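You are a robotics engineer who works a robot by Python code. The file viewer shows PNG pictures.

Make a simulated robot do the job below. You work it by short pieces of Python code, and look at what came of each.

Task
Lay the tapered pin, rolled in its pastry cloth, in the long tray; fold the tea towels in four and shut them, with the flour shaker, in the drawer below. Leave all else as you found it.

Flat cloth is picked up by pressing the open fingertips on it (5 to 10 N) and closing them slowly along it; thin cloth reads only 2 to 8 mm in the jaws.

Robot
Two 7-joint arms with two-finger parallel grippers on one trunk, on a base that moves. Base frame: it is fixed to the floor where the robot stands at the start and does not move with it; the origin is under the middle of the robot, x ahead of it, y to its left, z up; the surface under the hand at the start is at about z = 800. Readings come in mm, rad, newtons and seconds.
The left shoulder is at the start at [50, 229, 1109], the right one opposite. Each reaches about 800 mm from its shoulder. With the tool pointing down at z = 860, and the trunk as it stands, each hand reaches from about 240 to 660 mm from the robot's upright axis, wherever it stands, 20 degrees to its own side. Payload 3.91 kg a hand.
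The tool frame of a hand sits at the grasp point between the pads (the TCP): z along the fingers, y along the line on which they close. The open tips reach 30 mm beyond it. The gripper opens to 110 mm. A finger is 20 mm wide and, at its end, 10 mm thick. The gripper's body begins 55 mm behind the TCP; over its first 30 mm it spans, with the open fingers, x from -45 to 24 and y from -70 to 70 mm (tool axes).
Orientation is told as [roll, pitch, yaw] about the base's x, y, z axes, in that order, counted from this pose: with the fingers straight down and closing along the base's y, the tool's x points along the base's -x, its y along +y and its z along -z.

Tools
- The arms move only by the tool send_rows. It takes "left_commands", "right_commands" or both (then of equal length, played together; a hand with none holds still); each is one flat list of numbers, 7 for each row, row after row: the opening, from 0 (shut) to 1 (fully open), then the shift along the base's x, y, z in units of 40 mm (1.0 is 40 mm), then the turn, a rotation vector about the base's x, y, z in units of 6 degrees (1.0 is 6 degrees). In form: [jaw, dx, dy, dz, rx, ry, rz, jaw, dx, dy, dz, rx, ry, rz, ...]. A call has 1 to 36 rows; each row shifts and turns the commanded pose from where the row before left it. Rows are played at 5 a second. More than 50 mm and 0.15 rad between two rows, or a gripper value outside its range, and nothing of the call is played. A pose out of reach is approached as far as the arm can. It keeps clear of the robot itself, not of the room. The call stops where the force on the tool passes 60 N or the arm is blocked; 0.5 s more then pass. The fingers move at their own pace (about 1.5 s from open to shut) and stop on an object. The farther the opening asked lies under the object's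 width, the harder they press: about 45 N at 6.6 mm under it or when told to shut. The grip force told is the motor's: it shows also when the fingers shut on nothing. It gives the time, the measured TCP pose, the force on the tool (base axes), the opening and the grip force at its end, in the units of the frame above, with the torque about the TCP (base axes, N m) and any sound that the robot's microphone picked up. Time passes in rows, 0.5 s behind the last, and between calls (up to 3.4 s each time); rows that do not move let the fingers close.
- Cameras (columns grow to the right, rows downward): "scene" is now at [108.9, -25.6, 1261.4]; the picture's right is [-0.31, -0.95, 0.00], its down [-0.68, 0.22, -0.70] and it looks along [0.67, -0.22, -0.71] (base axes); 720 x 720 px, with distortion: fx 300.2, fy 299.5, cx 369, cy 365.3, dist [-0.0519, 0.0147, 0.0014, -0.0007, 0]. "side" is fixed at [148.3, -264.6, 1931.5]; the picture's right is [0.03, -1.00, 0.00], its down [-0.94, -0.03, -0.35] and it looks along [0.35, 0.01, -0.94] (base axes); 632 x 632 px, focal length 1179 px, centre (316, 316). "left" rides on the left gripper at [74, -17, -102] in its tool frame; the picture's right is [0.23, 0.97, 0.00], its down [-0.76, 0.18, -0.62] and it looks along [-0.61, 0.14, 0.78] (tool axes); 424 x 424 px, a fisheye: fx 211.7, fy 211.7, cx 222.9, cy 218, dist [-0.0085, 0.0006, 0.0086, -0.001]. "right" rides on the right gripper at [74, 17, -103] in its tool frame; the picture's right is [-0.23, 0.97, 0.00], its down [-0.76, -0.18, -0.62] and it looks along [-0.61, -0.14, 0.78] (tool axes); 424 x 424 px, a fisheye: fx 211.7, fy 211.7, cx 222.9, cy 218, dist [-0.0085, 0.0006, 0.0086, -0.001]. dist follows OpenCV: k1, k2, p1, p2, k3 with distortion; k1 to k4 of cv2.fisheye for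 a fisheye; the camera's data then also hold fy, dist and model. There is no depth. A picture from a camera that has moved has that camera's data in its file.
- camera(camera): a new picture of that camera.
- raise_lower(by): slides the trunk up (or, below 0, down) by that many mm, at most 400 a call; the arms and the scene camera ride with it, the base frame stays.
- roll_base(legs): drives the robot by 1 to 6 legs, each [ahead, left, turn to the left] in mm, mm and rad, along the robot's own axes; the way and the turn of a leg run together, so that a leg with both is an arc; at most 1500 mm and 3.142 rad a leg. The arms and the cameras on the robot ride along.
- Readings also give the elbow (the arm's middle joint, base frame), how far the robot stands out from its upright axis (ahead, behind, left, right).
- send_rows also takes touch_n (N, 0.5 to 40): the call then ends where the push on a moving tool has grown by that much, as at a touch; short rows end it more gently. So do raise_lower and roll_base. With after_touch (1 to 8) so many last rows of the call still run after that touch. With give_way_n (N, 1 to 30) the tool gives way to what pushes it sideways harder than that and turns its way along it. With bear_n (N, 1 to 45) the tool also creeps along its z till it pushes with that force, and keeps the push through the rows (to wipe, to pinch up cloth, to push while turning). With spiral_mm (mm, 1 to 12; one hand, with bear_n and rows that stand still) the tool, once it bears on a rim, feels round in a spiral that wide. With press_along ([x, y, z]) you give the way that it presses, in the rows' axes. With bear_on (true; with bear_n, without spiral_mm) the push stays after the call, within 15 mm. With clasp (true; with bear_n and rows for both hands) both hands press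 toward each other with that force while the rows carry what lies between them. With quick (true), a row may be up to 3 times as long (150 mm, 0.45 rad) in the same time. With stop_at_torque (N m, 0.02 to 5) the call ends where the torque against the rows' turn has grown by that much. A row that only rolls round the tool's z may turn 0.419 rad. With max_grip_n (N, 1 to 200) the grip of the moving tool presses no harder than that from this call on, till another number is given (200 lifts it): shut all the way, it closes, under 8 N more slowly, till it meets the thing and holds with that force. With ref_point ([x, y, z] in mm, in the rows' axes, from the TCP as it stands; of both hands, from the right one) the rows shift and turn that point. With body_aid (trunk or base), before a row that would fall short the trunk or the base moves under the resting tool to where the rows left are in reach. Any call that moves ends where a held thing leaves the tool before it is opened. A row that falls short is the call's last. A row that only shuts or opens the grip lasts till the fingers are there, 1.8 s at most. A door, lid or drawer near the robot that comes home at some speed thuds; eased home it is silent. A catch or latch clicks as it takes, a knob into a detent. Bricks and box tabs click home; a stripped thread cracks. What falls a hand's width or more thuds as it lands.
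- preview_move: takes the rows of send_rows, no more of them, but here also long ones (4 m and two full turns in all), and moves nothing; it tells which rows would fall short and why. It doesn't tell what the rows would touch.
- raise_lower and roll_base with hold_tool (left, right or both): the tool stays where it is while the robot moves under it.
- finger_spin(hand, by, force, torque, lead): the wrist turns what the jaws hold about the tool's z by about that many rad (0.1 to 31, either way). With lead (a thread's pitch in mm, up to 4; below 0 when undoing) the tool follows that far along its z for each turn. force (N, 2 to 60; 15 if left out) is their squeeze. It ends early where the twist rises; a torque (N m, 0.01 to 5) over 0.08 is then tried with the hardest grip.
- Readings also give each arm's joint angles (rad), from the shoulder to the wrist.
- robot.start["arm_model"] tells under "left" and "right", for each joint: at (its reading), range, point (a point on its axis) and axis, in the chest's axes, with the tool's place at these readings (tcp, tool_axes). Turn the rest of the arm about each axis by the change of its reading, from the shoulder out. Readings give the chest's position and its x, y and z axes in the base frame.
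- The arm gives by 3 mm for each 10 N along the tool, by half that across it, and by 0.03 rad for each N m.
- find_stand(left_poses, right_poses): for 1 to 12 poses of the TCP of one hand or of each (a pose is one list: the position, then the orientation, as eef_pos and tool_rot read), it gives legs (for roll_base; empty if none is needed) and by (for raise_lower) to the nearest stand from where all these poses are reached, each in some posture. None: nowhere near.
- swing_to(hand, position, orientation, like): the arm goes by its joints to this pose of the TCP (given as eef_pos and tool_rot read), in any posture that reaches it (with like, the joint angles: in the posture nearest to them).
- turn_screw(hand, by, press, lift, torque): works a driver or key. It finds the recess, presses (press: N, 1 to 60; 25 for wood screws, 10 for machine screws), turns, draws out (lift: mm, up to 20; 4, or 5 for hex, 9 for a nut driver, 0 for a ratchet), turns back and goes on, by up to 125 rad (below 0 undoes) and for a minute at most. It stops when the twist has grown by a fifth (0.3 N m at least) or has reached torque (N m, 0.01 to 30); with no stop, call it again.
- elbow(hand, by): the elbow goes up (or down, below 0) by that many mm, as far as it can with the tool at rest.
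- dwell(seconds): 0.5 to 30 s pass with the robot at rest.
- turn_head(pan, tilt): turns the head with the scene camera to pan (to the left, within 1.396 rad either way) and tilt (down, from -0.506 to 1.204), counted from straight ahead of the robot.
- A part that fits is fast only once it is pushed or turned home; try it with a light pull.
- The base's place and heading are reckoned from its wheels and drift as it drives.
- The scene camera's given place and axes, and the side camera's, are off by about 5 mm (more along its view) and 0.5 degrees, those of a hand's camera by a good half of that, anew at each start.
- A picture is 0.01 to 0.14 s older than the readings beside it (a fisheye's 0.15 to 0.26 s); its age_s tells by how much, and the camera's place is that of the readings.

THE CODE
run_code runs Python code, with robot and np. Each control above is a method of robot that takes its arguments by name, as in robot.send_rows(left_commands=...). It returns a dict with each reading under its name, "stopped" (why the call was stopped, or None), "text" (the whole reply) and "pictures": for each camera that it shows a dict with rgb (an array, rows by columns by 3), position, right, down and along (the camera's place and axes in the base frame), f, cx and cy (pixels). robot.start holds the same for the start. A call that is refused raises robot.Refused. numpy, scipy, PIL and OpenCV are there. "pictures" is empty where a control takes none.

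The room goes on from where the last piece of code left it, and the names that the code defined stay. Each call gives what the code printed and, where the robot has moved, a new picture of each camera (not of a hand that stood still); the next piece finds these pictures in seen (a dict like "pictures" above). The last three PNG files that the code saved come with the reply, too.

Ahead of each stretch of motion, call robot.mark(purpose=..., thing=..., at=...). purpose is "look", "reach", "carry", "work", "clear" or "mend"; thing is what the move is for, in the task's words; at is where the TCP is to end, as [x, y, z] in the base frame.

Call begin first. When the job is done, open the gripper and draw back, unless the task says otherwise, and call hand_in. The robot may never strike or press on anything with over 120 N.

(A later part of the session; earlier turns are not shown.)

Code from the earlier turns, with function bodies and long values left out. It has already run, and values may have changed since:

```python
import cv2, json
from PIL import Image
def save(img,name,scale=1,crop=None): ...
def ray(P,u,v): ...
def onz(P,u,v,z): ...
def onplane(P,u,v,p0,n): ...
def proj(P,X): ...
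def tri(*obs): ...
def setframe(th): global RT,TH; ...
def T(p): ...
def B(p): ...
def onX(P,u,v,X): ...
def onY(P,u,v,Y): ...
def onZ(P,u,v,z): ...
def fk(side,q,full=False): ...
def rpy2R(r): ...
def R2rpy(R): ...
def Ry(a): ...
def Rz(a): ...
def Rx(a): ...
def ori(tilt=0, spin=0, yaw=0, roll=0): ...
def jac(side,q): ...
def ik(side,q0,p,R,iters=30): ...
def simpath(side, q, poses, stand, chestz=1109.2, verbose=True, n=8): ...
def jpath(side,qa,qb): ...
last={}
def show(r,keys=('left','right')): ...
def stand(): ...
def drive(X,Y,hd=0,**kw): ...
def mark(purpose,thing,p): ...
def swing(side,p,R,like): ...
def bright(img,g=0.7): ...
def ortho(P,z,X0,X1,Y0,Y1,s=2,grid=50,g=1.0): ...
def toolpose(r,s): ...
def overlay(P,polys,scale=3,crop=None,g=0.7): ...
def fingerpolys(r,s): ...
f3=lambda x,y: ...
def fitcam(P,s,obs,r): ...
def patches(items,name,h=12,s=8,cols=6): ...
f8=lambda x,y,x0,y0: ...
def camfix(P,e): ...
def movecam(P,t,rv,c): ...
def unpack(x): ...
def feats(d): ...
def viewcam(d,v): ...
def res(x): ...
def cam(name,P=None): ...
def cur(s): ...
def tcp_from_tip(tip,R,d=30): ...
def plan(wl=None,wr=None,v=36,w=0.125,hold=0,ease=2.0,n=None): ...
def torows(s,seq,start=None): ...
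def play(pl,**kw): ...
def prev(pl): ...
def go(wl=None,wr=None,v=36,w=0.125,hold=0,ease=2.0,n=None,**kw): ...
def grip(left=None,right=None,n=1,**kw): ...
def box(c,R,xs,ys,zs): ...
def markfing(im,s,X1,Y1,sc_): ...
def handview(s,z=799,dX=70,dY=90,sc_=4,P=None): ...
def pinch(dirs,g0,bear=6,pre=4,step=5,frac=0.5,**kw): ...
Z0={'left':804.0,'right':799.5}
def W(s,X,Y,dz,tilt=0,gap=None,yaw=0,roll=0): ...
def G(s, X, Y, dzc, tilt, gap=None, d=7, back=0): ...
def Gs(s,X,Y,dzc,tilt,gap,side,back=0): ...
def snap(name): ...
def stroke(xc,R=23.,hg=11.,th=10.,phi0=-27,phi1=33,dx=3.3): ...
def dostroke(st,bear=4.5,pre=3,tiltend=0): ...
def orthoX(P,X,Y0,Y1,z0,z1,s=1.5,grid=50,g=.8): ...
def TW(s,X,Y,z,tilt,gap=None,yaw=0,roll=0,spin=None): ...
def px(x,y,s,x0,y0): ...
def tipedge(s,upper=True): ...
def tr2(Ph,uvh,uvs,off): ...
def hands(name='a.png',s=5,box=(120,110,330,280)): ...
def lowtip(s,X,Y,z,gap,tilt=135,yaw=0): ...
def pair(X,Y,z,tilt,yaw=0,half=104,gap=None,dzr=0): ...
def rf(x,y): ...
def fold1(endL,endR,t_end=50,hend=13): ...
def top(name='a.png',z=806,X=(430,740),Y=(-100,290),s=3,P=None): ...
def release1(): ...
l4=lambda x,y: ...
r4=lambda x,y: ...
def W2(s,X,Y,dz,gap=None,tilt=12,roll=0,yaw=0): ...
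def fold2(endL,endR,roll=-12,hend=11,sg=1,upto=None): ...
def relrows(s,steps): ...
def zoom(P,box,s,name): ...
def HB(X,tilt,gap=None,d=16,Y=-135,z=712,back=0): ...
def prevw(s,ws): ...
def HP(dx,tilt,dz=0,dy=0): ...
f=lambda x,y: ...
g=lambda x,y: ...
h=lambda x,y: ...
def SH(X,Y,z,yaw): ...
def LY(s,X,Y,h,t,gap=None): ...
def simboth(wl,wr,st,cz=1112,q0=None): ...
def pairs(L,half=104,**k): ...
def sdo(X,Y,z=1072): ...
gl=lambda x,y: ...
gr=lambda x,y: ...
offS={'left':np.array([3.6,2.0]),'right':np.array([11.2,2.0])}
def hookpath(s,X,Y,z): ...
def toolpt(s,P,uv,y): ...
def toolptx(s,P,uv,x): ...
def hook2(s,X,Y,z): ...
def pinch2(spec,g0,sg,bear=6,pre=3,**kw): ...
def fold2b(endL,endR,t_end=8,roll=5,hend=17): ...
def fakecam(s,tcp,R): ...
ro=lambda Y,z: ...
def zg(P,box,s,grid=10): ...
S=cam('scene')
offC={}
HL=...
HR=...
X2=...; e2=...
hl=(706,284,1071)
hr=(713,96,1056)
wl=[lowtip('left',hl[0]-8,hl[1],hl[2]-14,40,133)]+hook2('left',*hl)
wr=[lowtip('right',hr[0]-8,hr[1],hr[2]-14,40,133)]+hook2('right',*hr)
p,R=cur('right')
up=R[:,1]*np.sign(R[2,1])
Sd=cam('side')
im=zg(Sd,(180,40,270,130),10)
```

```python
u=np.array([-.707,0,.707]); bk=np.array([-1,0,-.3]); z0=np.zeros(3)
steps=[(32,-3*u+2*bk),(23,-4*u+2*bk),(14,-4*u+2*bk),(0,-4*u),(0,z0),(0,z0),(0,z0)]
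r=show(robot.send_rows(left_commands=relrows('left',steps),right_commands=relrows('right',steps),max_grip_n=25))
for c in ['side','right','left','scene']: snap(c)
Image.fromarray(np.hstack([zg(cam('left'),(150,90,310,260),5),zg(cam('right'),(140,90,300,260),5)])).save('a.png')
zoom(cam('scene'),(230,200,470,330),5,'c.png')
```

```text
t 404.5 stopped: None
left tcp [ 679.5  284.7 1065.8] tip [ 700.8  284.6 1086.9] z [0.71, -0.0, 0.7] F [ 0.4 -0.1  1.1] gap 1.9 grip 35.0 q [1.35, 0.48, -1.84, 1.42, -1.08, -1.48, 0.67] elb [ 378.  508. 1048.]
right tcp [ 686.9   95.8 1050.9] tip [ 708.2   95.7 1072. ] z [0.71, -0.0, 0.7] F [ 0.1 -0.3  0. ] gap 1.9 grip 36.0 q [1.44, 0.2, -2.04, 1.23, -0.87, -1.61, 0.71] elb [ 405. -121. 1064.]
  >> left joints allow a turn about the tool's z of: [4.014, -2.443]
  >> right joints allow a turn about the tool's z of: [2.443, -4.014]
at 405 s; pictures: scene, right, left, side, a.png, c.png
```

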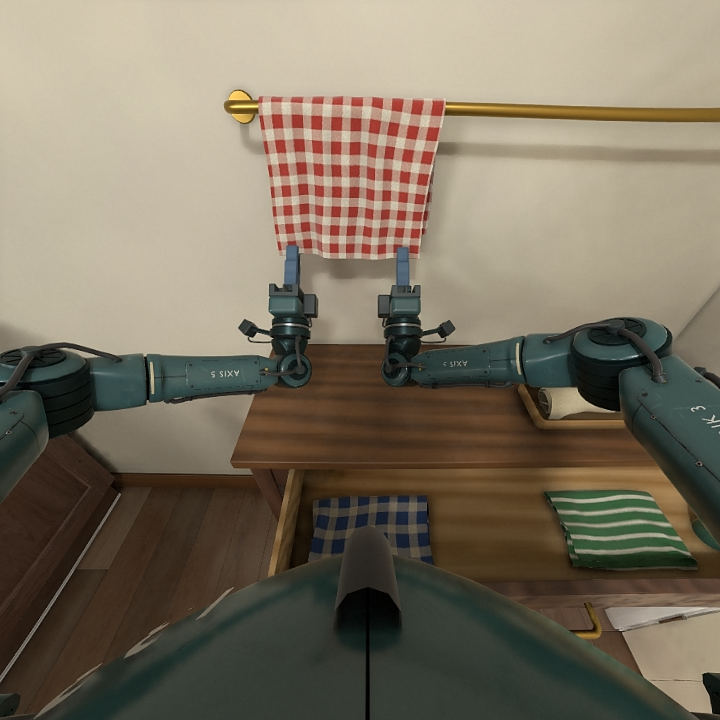

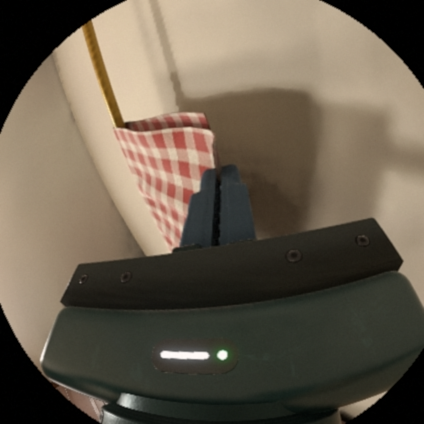

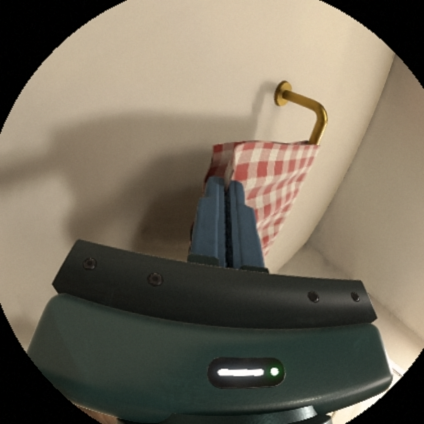

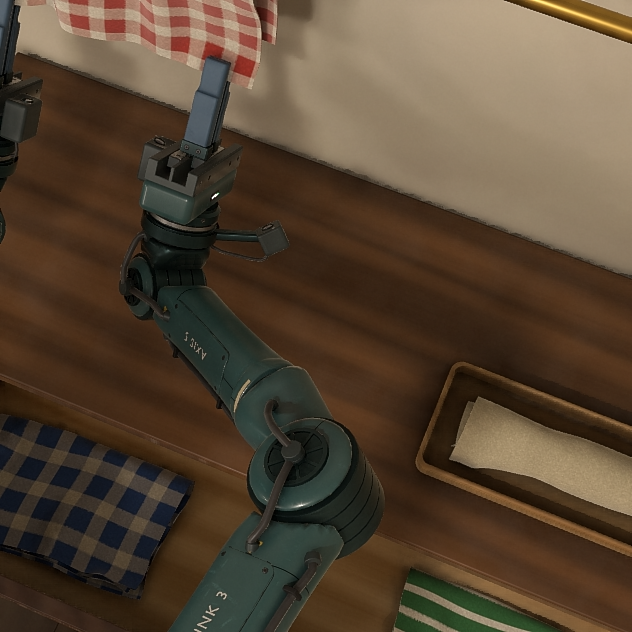

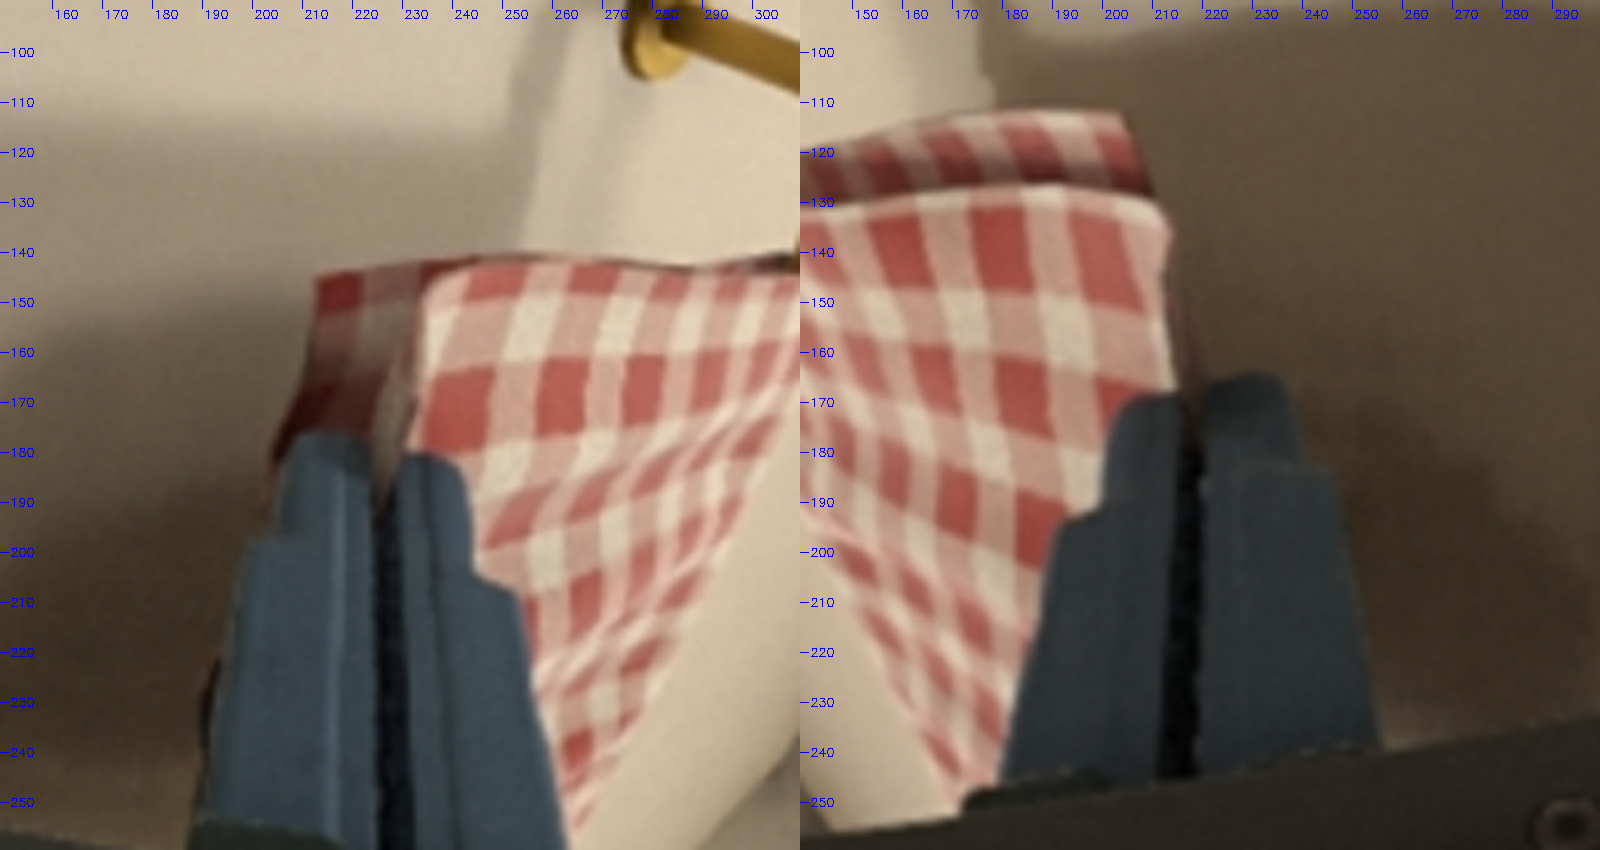

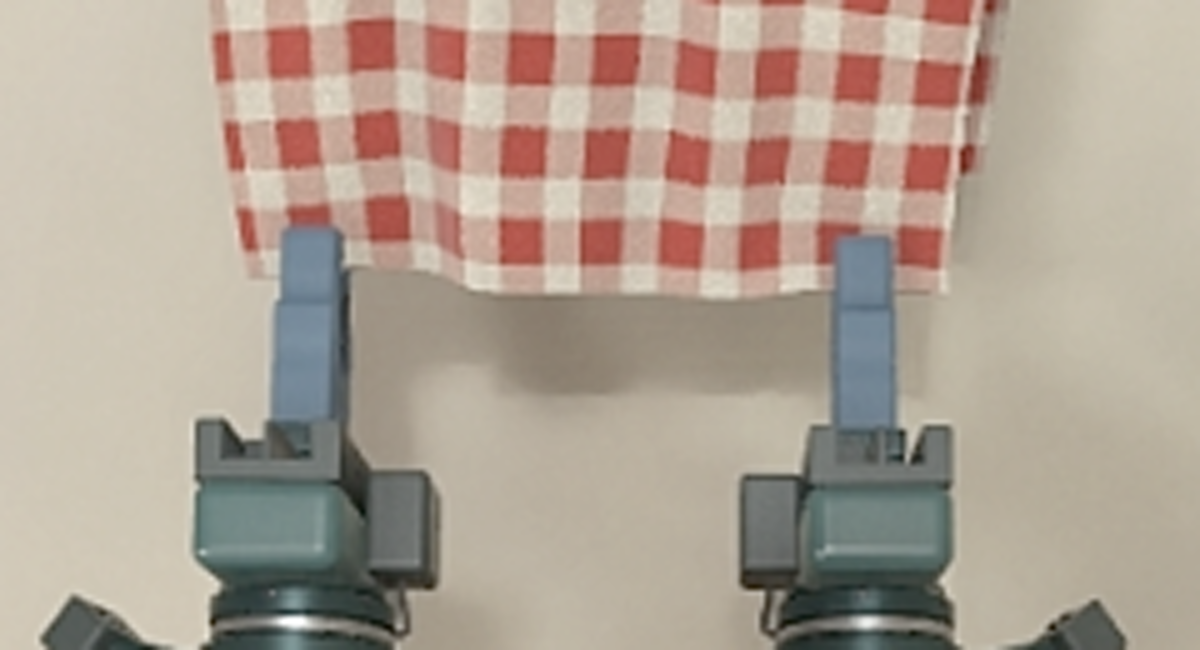

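```python
L=[(680,189,1135,135),(635,187,1240,134),(605,183,1420,130),(592,178,1615,126),(560,172,1662,130),(533,168,1674,130)]
a,b=pairs(L,half=99,dzr=-5)
a[0],b[0]=pair(*L[0],half=96,dzr=-9)
prevw('left',a); prevw('right',b)
mark('carry','red tea towel: off the rail',b[-1][0])
r=go(a,b,v=22,w=0.1,ease=3)
for c in ['side','right','left','scene']: snap(c)
```

```text
every row is in reach
every row is in reach
t 412.6 stopped: None
left tcp [ 509.9  266.9 1654.3] tip [ 532.9  266.9 1673.6] z [0.77, -0.0, 0.64] F [0.4 0.1 0.4] gap 1.9 grip 27.5 q [2.44, 0.4, -1.34, 1.32, 0.31, -0.98, -0.39] elb [ 287.  486. 1341.]
right tcp [ 509.2   70.  1649.6] tip [ 532.2   70.  1668.9] z [0.77, 0.0, 0.64] F [-0.  -0.2 -0.7] gap 1.9 grip 26.4 q [2.52, 0.35, -1.48, 1.3, 0.34, -1.0, -0.27] elb [ 274. -162. 1358.]
  >> left joints allow a turn about the tool's z of: [3.142, -4.538]
  >> right joints allow a turn about the tool's z of: [4.538, -3.142]
at 413 s; pictures: scene, right, left, side
```

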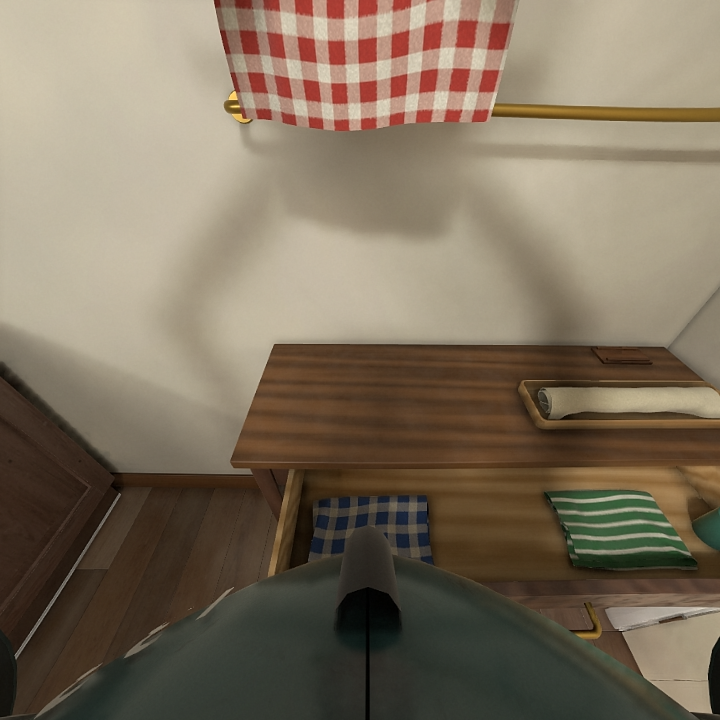

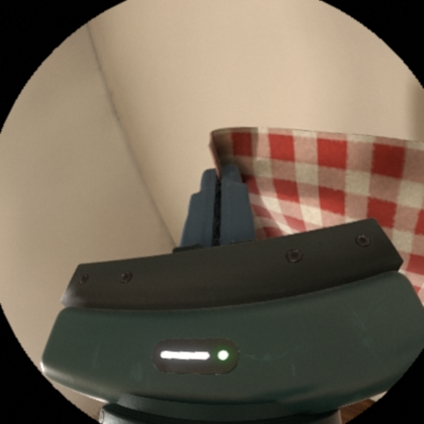

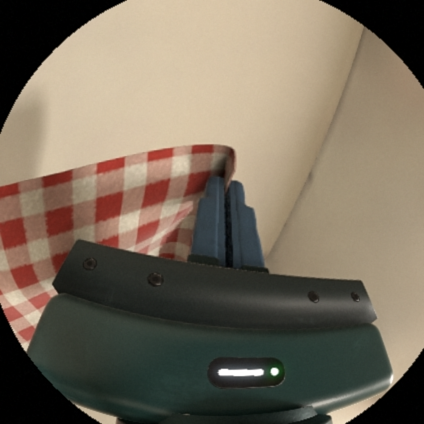

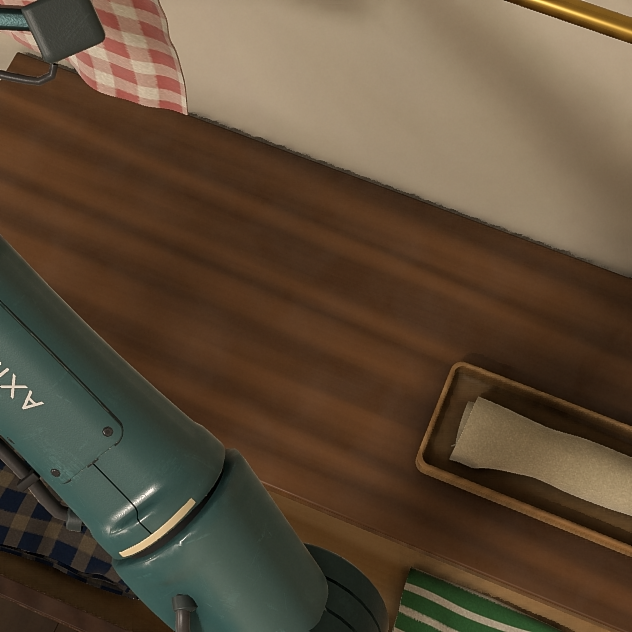

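```python
S=cam('scene'); Sd=cam('side')
print('bottom right corner',T(tri((S,492,122),(Sd,188,114))[0]).round())
L=[(548,150,1590,108),(555,122,1440,75),(490,104,1318,48),(462,100,1266,38)]
a,b=pairs(L,half=99,dzr=-5)
prevw('left',a); prevw('right',b)
mark('carry','red tea towel: down to the table',b[-1][0])
r=go(a,b,v=22,w=0.09,ease=3.5)
for c in ['side','right','left','scene']: snap(c)
zoom(cam('scene'),(250,330,560,520),4,'a.png')
```

```text
bottom right corner [ 557.   21. 1270.]
every row is in reach
every row is in reach
t 421.4 stopped: None
left tcp [ 444.2  199.3 1289.9] tip [ 462.6  199.3 1266.3] z [0.62, 0.0, -0.79] F [0.7 0.1 0.8] gap 1.9 grip 26.8 q [2.4, 0.38, -1.4, 1.69, 1.75, -1.78, -0.23] elb [ 299.  479. 1334.]
right tcp [ 444.     0.3 1284.6] tip [ 462.4    0.3 1261. ] z [0.62, -0.0, -0.79] F [-0.1  0.1  0.1] gap 1.9 grip 27.3 q [2.37, 0.7, -1.38, 1.85, 1.76, -1.81, -0.39] elb [ 271. -261. 1297.]
  >> left joints allow a turn about the tool's z of: [2.793, -3.316]
  >> right joints allow a turn about the tool's z of: [3.491, -2.618]
at 422 s; pictures: scene, right, left, side, a.png
```

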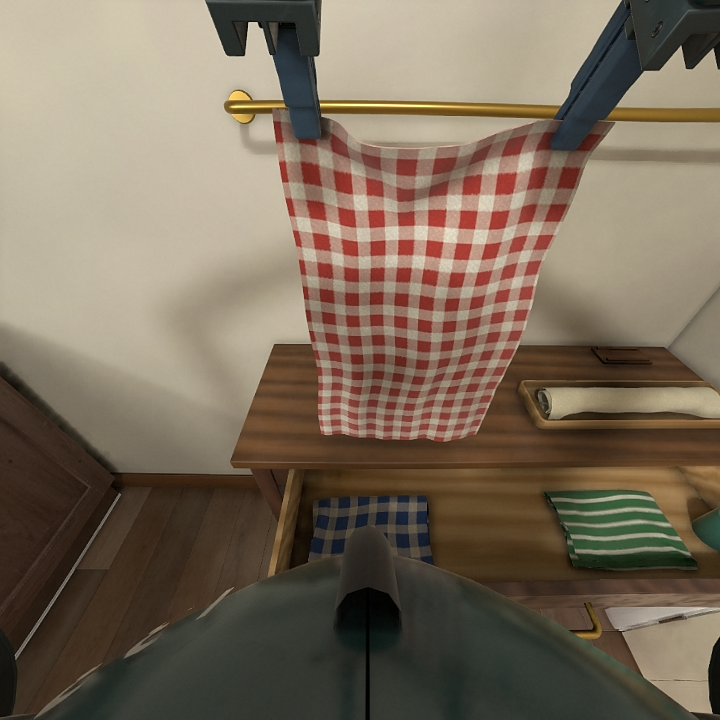

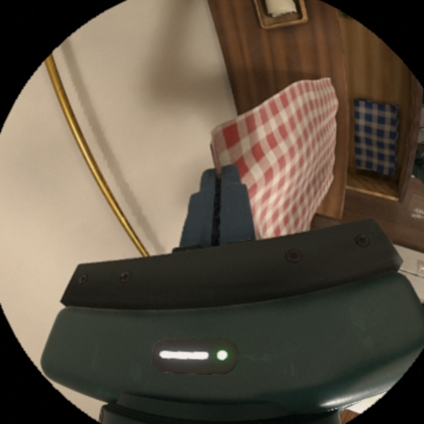

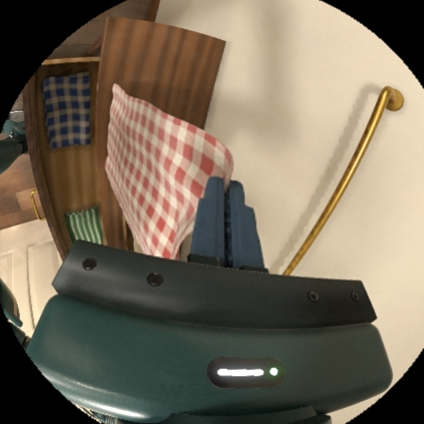

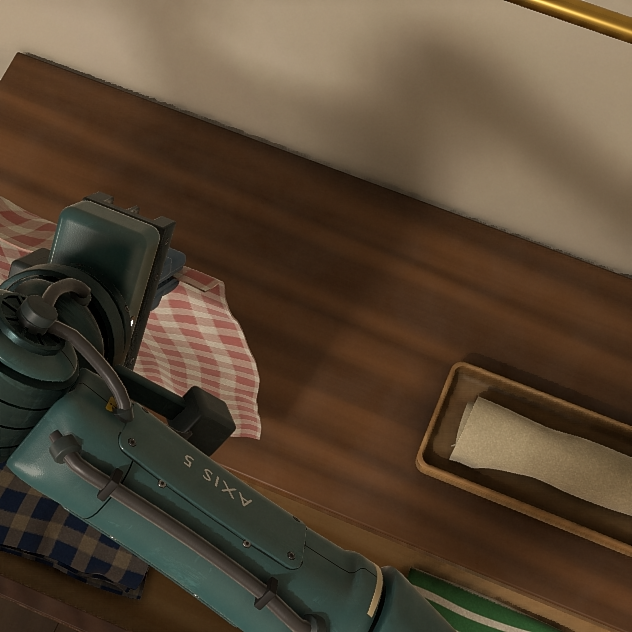

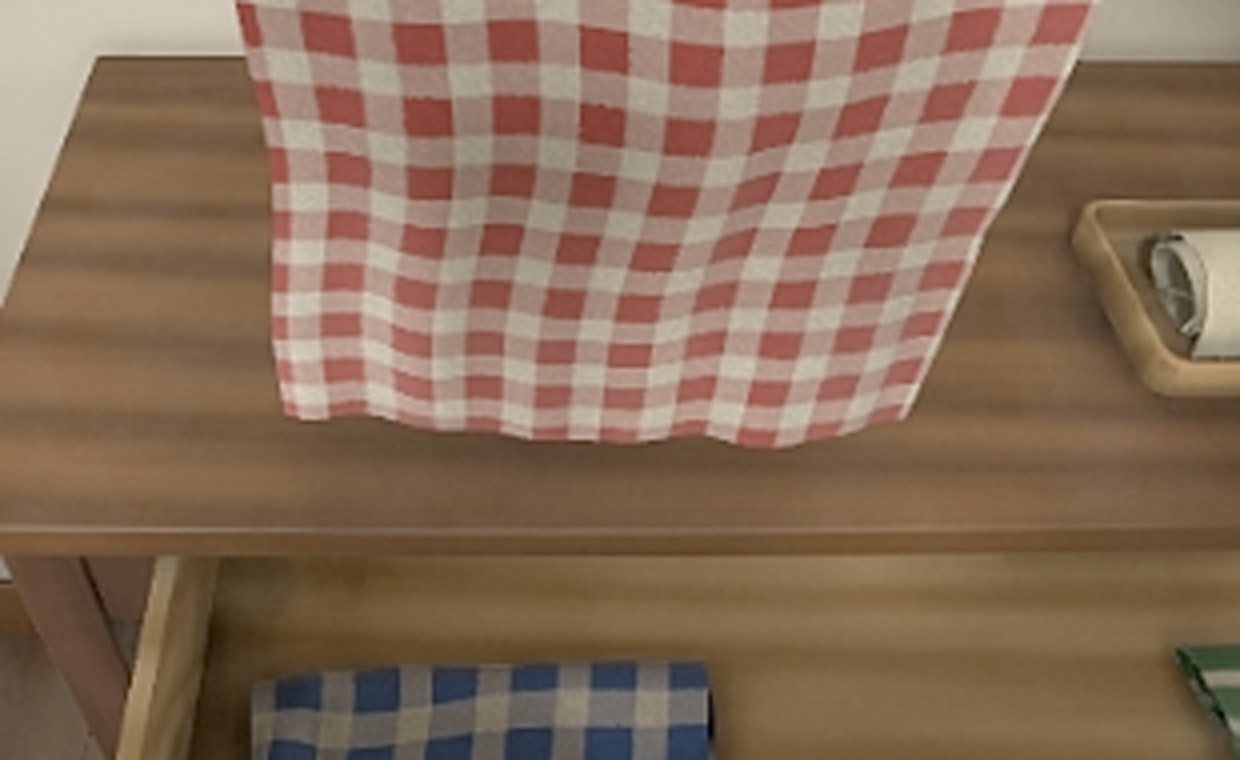

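```python
S=cam('scene'); Sd=cam('side'); Pl=cam('left'); Pr=cam('right')
Image.fromarray(np.hstack([zg(Pl,(95,70,155,130),8),zg(Pr,(295,60,355,120),8),zg(Sd,(220,400,280,460),8)])).save('a.png')
X,e=tri((S,250+906/4-.5,330+417/4-.5),(Sd,260,439)); print('R corner scene+side',T(X).round(1),e)
X,e=tri((S,250+906/4-.5,330+417/4-.5),(Pr,330,77)); print('R corner scene+right',T(X).round(1),e)
X,e=tri((S,250+288/4-.5,330+416/4-.5),(Pl,114,83)); print('L corner scene+left',T(X).round(1),e)
print([onX(S,250+u/4,330+v/4,472).round() for u,v in((288,416),(600,442),(770,447),(906,417))])
```

```text
R corner scene+side [474.  -42.4 841.2] [0.7, 0.7]
R corner scene+right [470.7 -39.4 847. ] [0.2, 0.2]
L corner scene+left [469.8 229.5 847.7] [1.4, 1.4]
[array([472., 228., 844.]), array([472.,  91., 825.]), array([472.,  15., 821.]), array([472., -42., 843.])]
at 422 s; pictures: a.png
```

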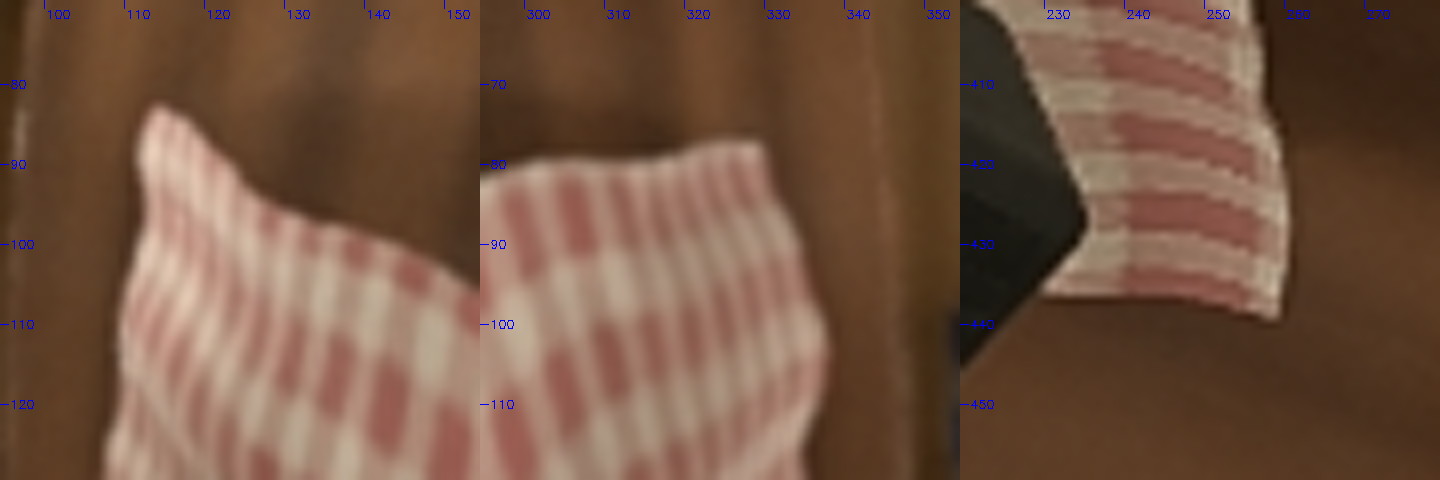

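```python
LD=[(465,440,38),(469,420,38),(497,400,39),(587,314,43),(672,228,47),(689,199,48)]
wl=[W('left',X,200,h,t) for X,h,t in LD]; wr=[W('right',X,0,h-1,t) for X,h,t in LD]
mark('work','red tea towel: lay its lower half flat',wr[-1][0])
r=go(wl,wr,v=16,w=0.09,ease=2.5)
for c in ['side','right','left','scene']: snap(c)
top('a.png',804,(420,760),(-90,290),3)
Image.fromarray(ortho(cam('scene'),804,420,760,-90,290,3,grid=20,g=.85)).save('b.png')
```

```text
t 427.6 stopped: None
left tcp [ 666.6  200.2 1023.2] tip [ 689.   200.2 1003.2] z [0.74, 0.0, -0.67] F [0.6 0.3 1. ] gap 1.9 grip 27.2 q [1.84, 0.34, -1.82, 1.56, 0.99, -1.18, -0.16] elb [ 391.  467. 1189.]
right tcp [ 666.9    0.5 1017.2] tip [689.3   0.5 997.2] z [0.75, 0.0, -0.67] F [-0.4  0.  -0.1] gap 1.9 grip 27.1 q [1.78, 0.65, -1.75, 1.71, 0.93, -1.13, -0.31] elb [ 356. -247. 1164.]
  >> left joints allow a turn about the tool's z of: [2.967, -4.189]
  >> right joints allow a turn about the tool's z of: [4.538, -2.967]
at 428 s; pictures: scene, right, left, side, a.png, b.png
```

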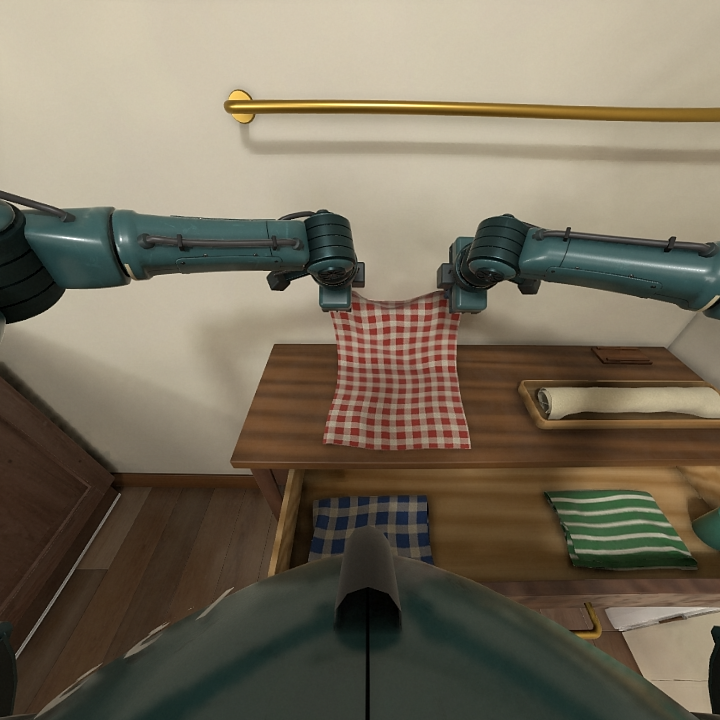

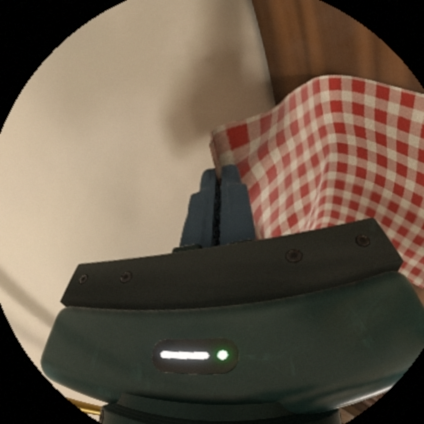

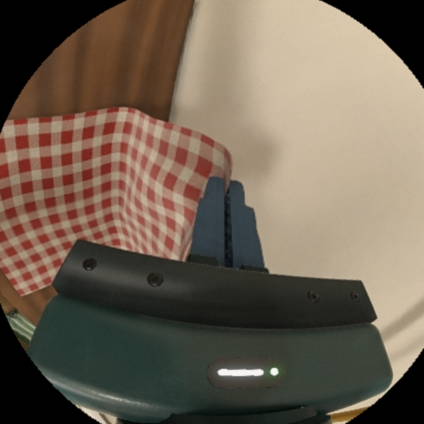

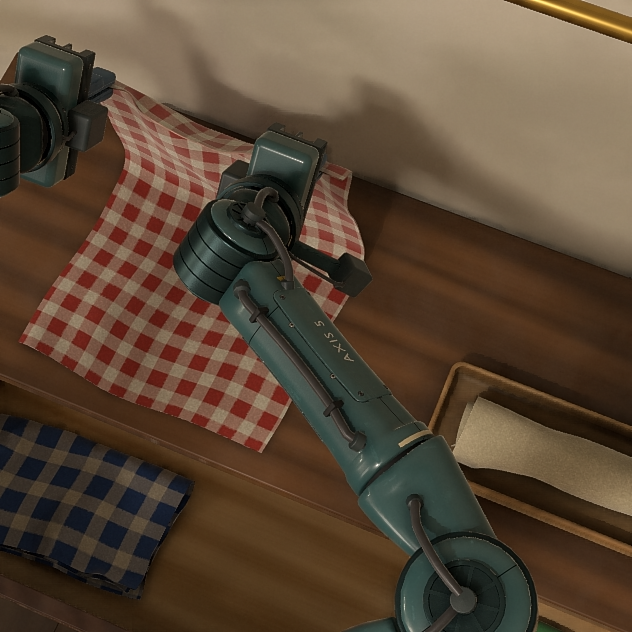

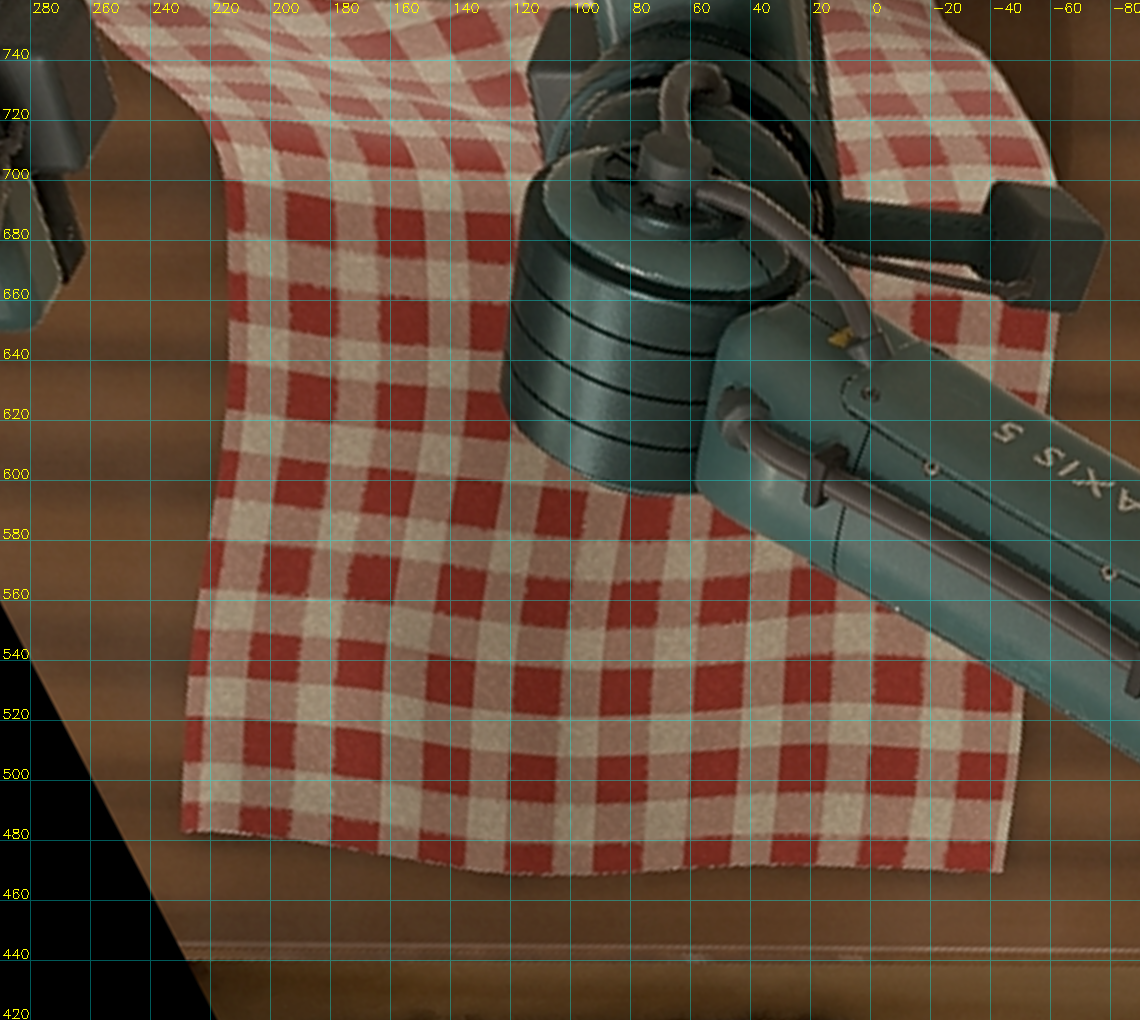

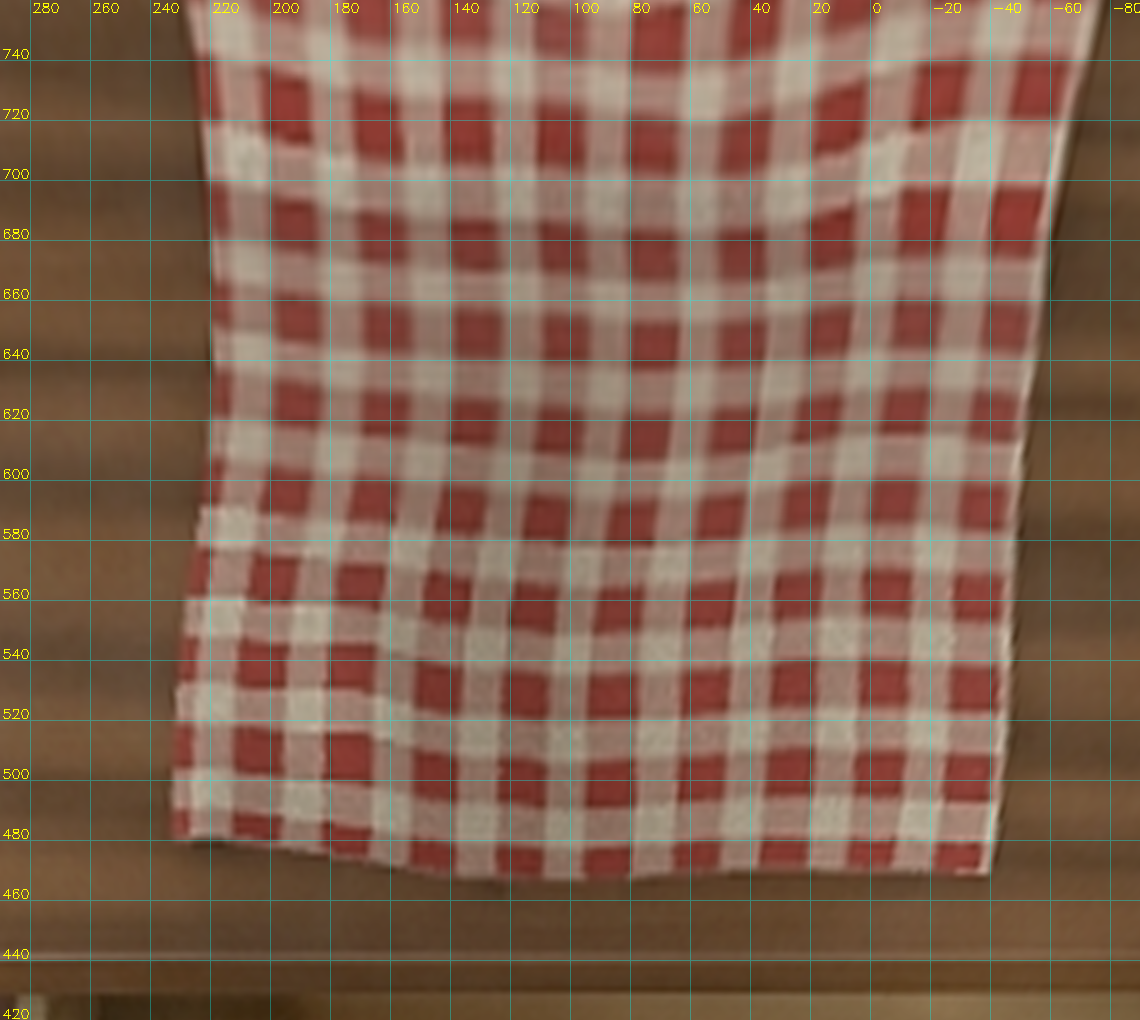

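```python
Sd=cam('side'); ims=[]
for s,box in(('left',(70,50,150,130)),('right',(285,120,365,200))):
    p,R=cur(s); up=R[:,1]*np.sign(R[2,1]); im=zg(Sd,box,10)
    for y in(11,1,-1,-11):
        for x in(-10,10):
            uv=proj(Sd,B((p+30*R[:,2]+up*y+x*R[:,0])[None]))[0]; cv2.circle(im,(int((uv[0]-box[0]+.5)*10),int((uv[1]-box[1]+.5)*10)),3,(0,255,0),-1)
    ims.append(im)
Image.fromarray(np.hstack(ims)).save('a.png')
for s,X,Y in(('left',(470,720),(100,280)),('right',(470,720),(-90,90))):
    Image.fromarray(ortho(cam(s),Z0[s],X[0],X[1],Y[0],Y[1],3,grid=20,g=.85)).save(s+'.png')
```

```text
at 428 s; pictures: a.png, left.png, right.png
```

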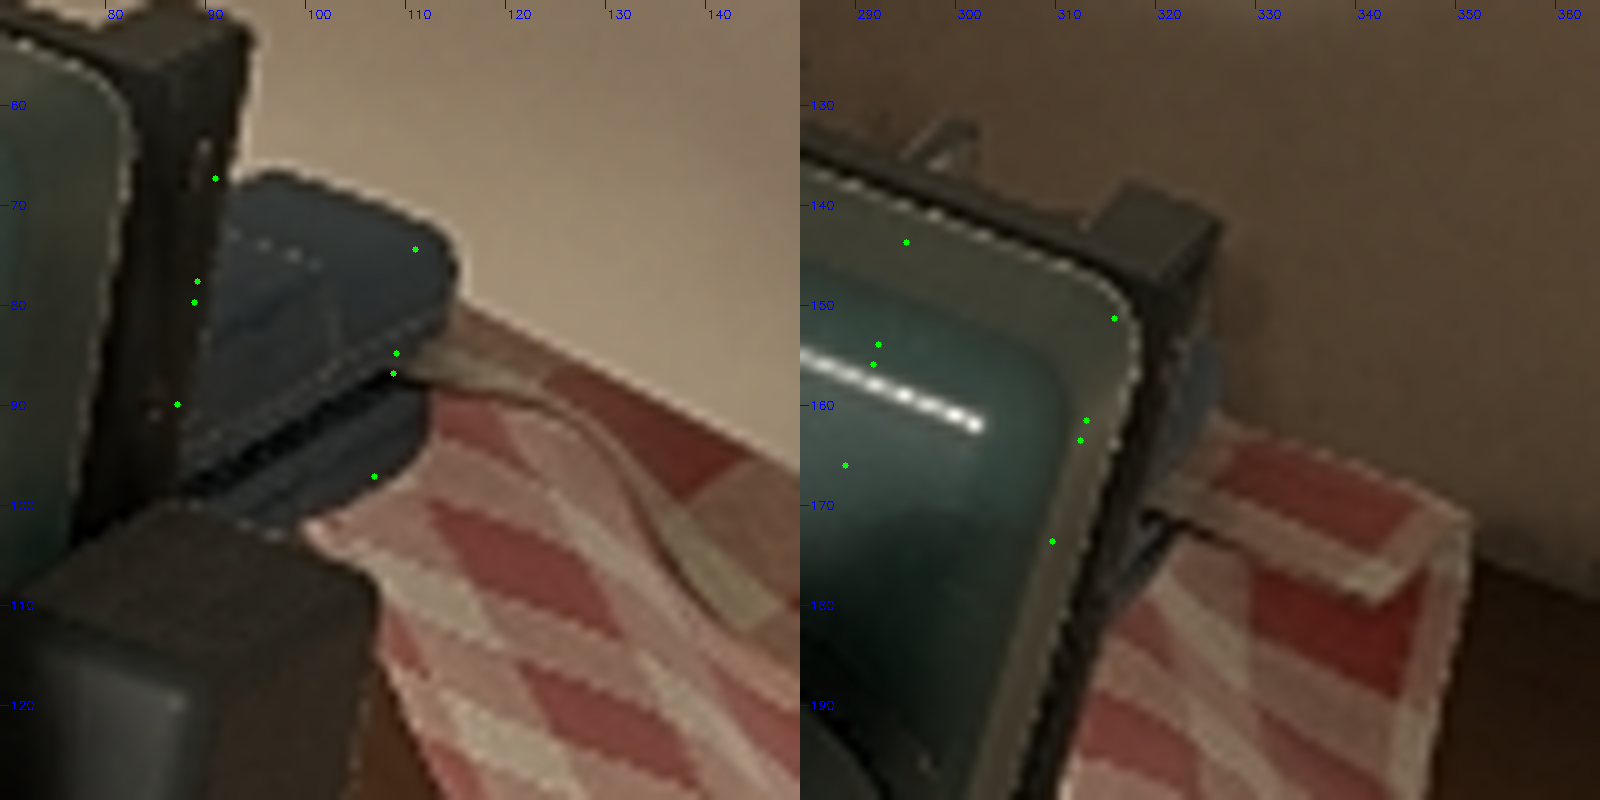

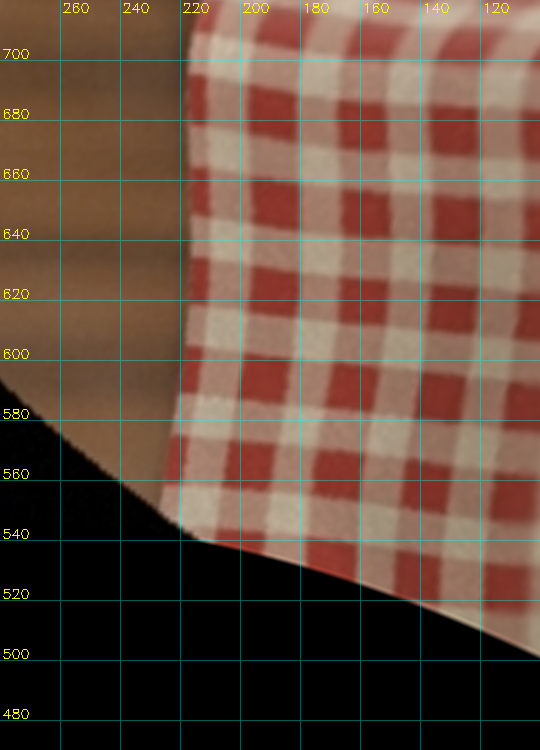

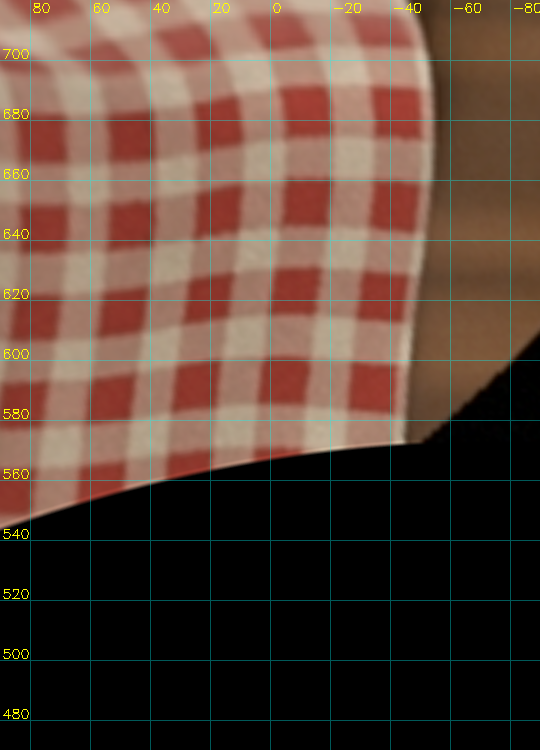

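```python
wl,wr=fold1((491,201),(483,-3))
prevw('left',wl); prevw('right',wr)
mark('work','red tea towel: first fold',wr[-1][0])
r=go(wl,wr,v=16,w=0.09,ease=2.5)
for c in ['side','right','left','scene']: snap(c)
top('a.png',805,(420,740),(-90,290),3)
Image.fromarray(np.hstack([zg(cam('left'),(130,60,330,250),4),zg(cam('right'),(120,60,320,250),4)])).save('b.png')
Image.fromarray(ortho(cam('scene'),805,420,740,-90,290,3,grid=20,g=.85)).save('c.png')
```

```text
every row is in reach
every row is in reach
t 432.7 stopped: None
left tcp [468.1 200.8 836.6] tip [491.1 200.8 817.4] z [0.77, 0.0, -0.64] F [0.8 0.4 1. ] gap 1.9 grip 26.9 q [1.51, 0.31, -2.1, 2.15, 0.4, -1.56, 0.55] elb [ 401.  460. 1088.]
right tcp [460.   -3.2 831.8] tip [482.9  -3.1 812.5] z [0.76, 0.0, -0.64] F [ 0.1  0.1 -0.1] gap 1.9 grip 27.0 q [1.36, 0.8, -2.03, 2.33, 0.14, -1.44, 0.3] elb [ 323. -286. 1057.]
  >> left joints allow a turn about the tool's z of: [4.189, -3.84]
  >> right joints allow a turn about the tool's z of: [4.189, -3.84]
at 433 s; pictures: scene, right, left, side, a.png, b.png, c.png
```

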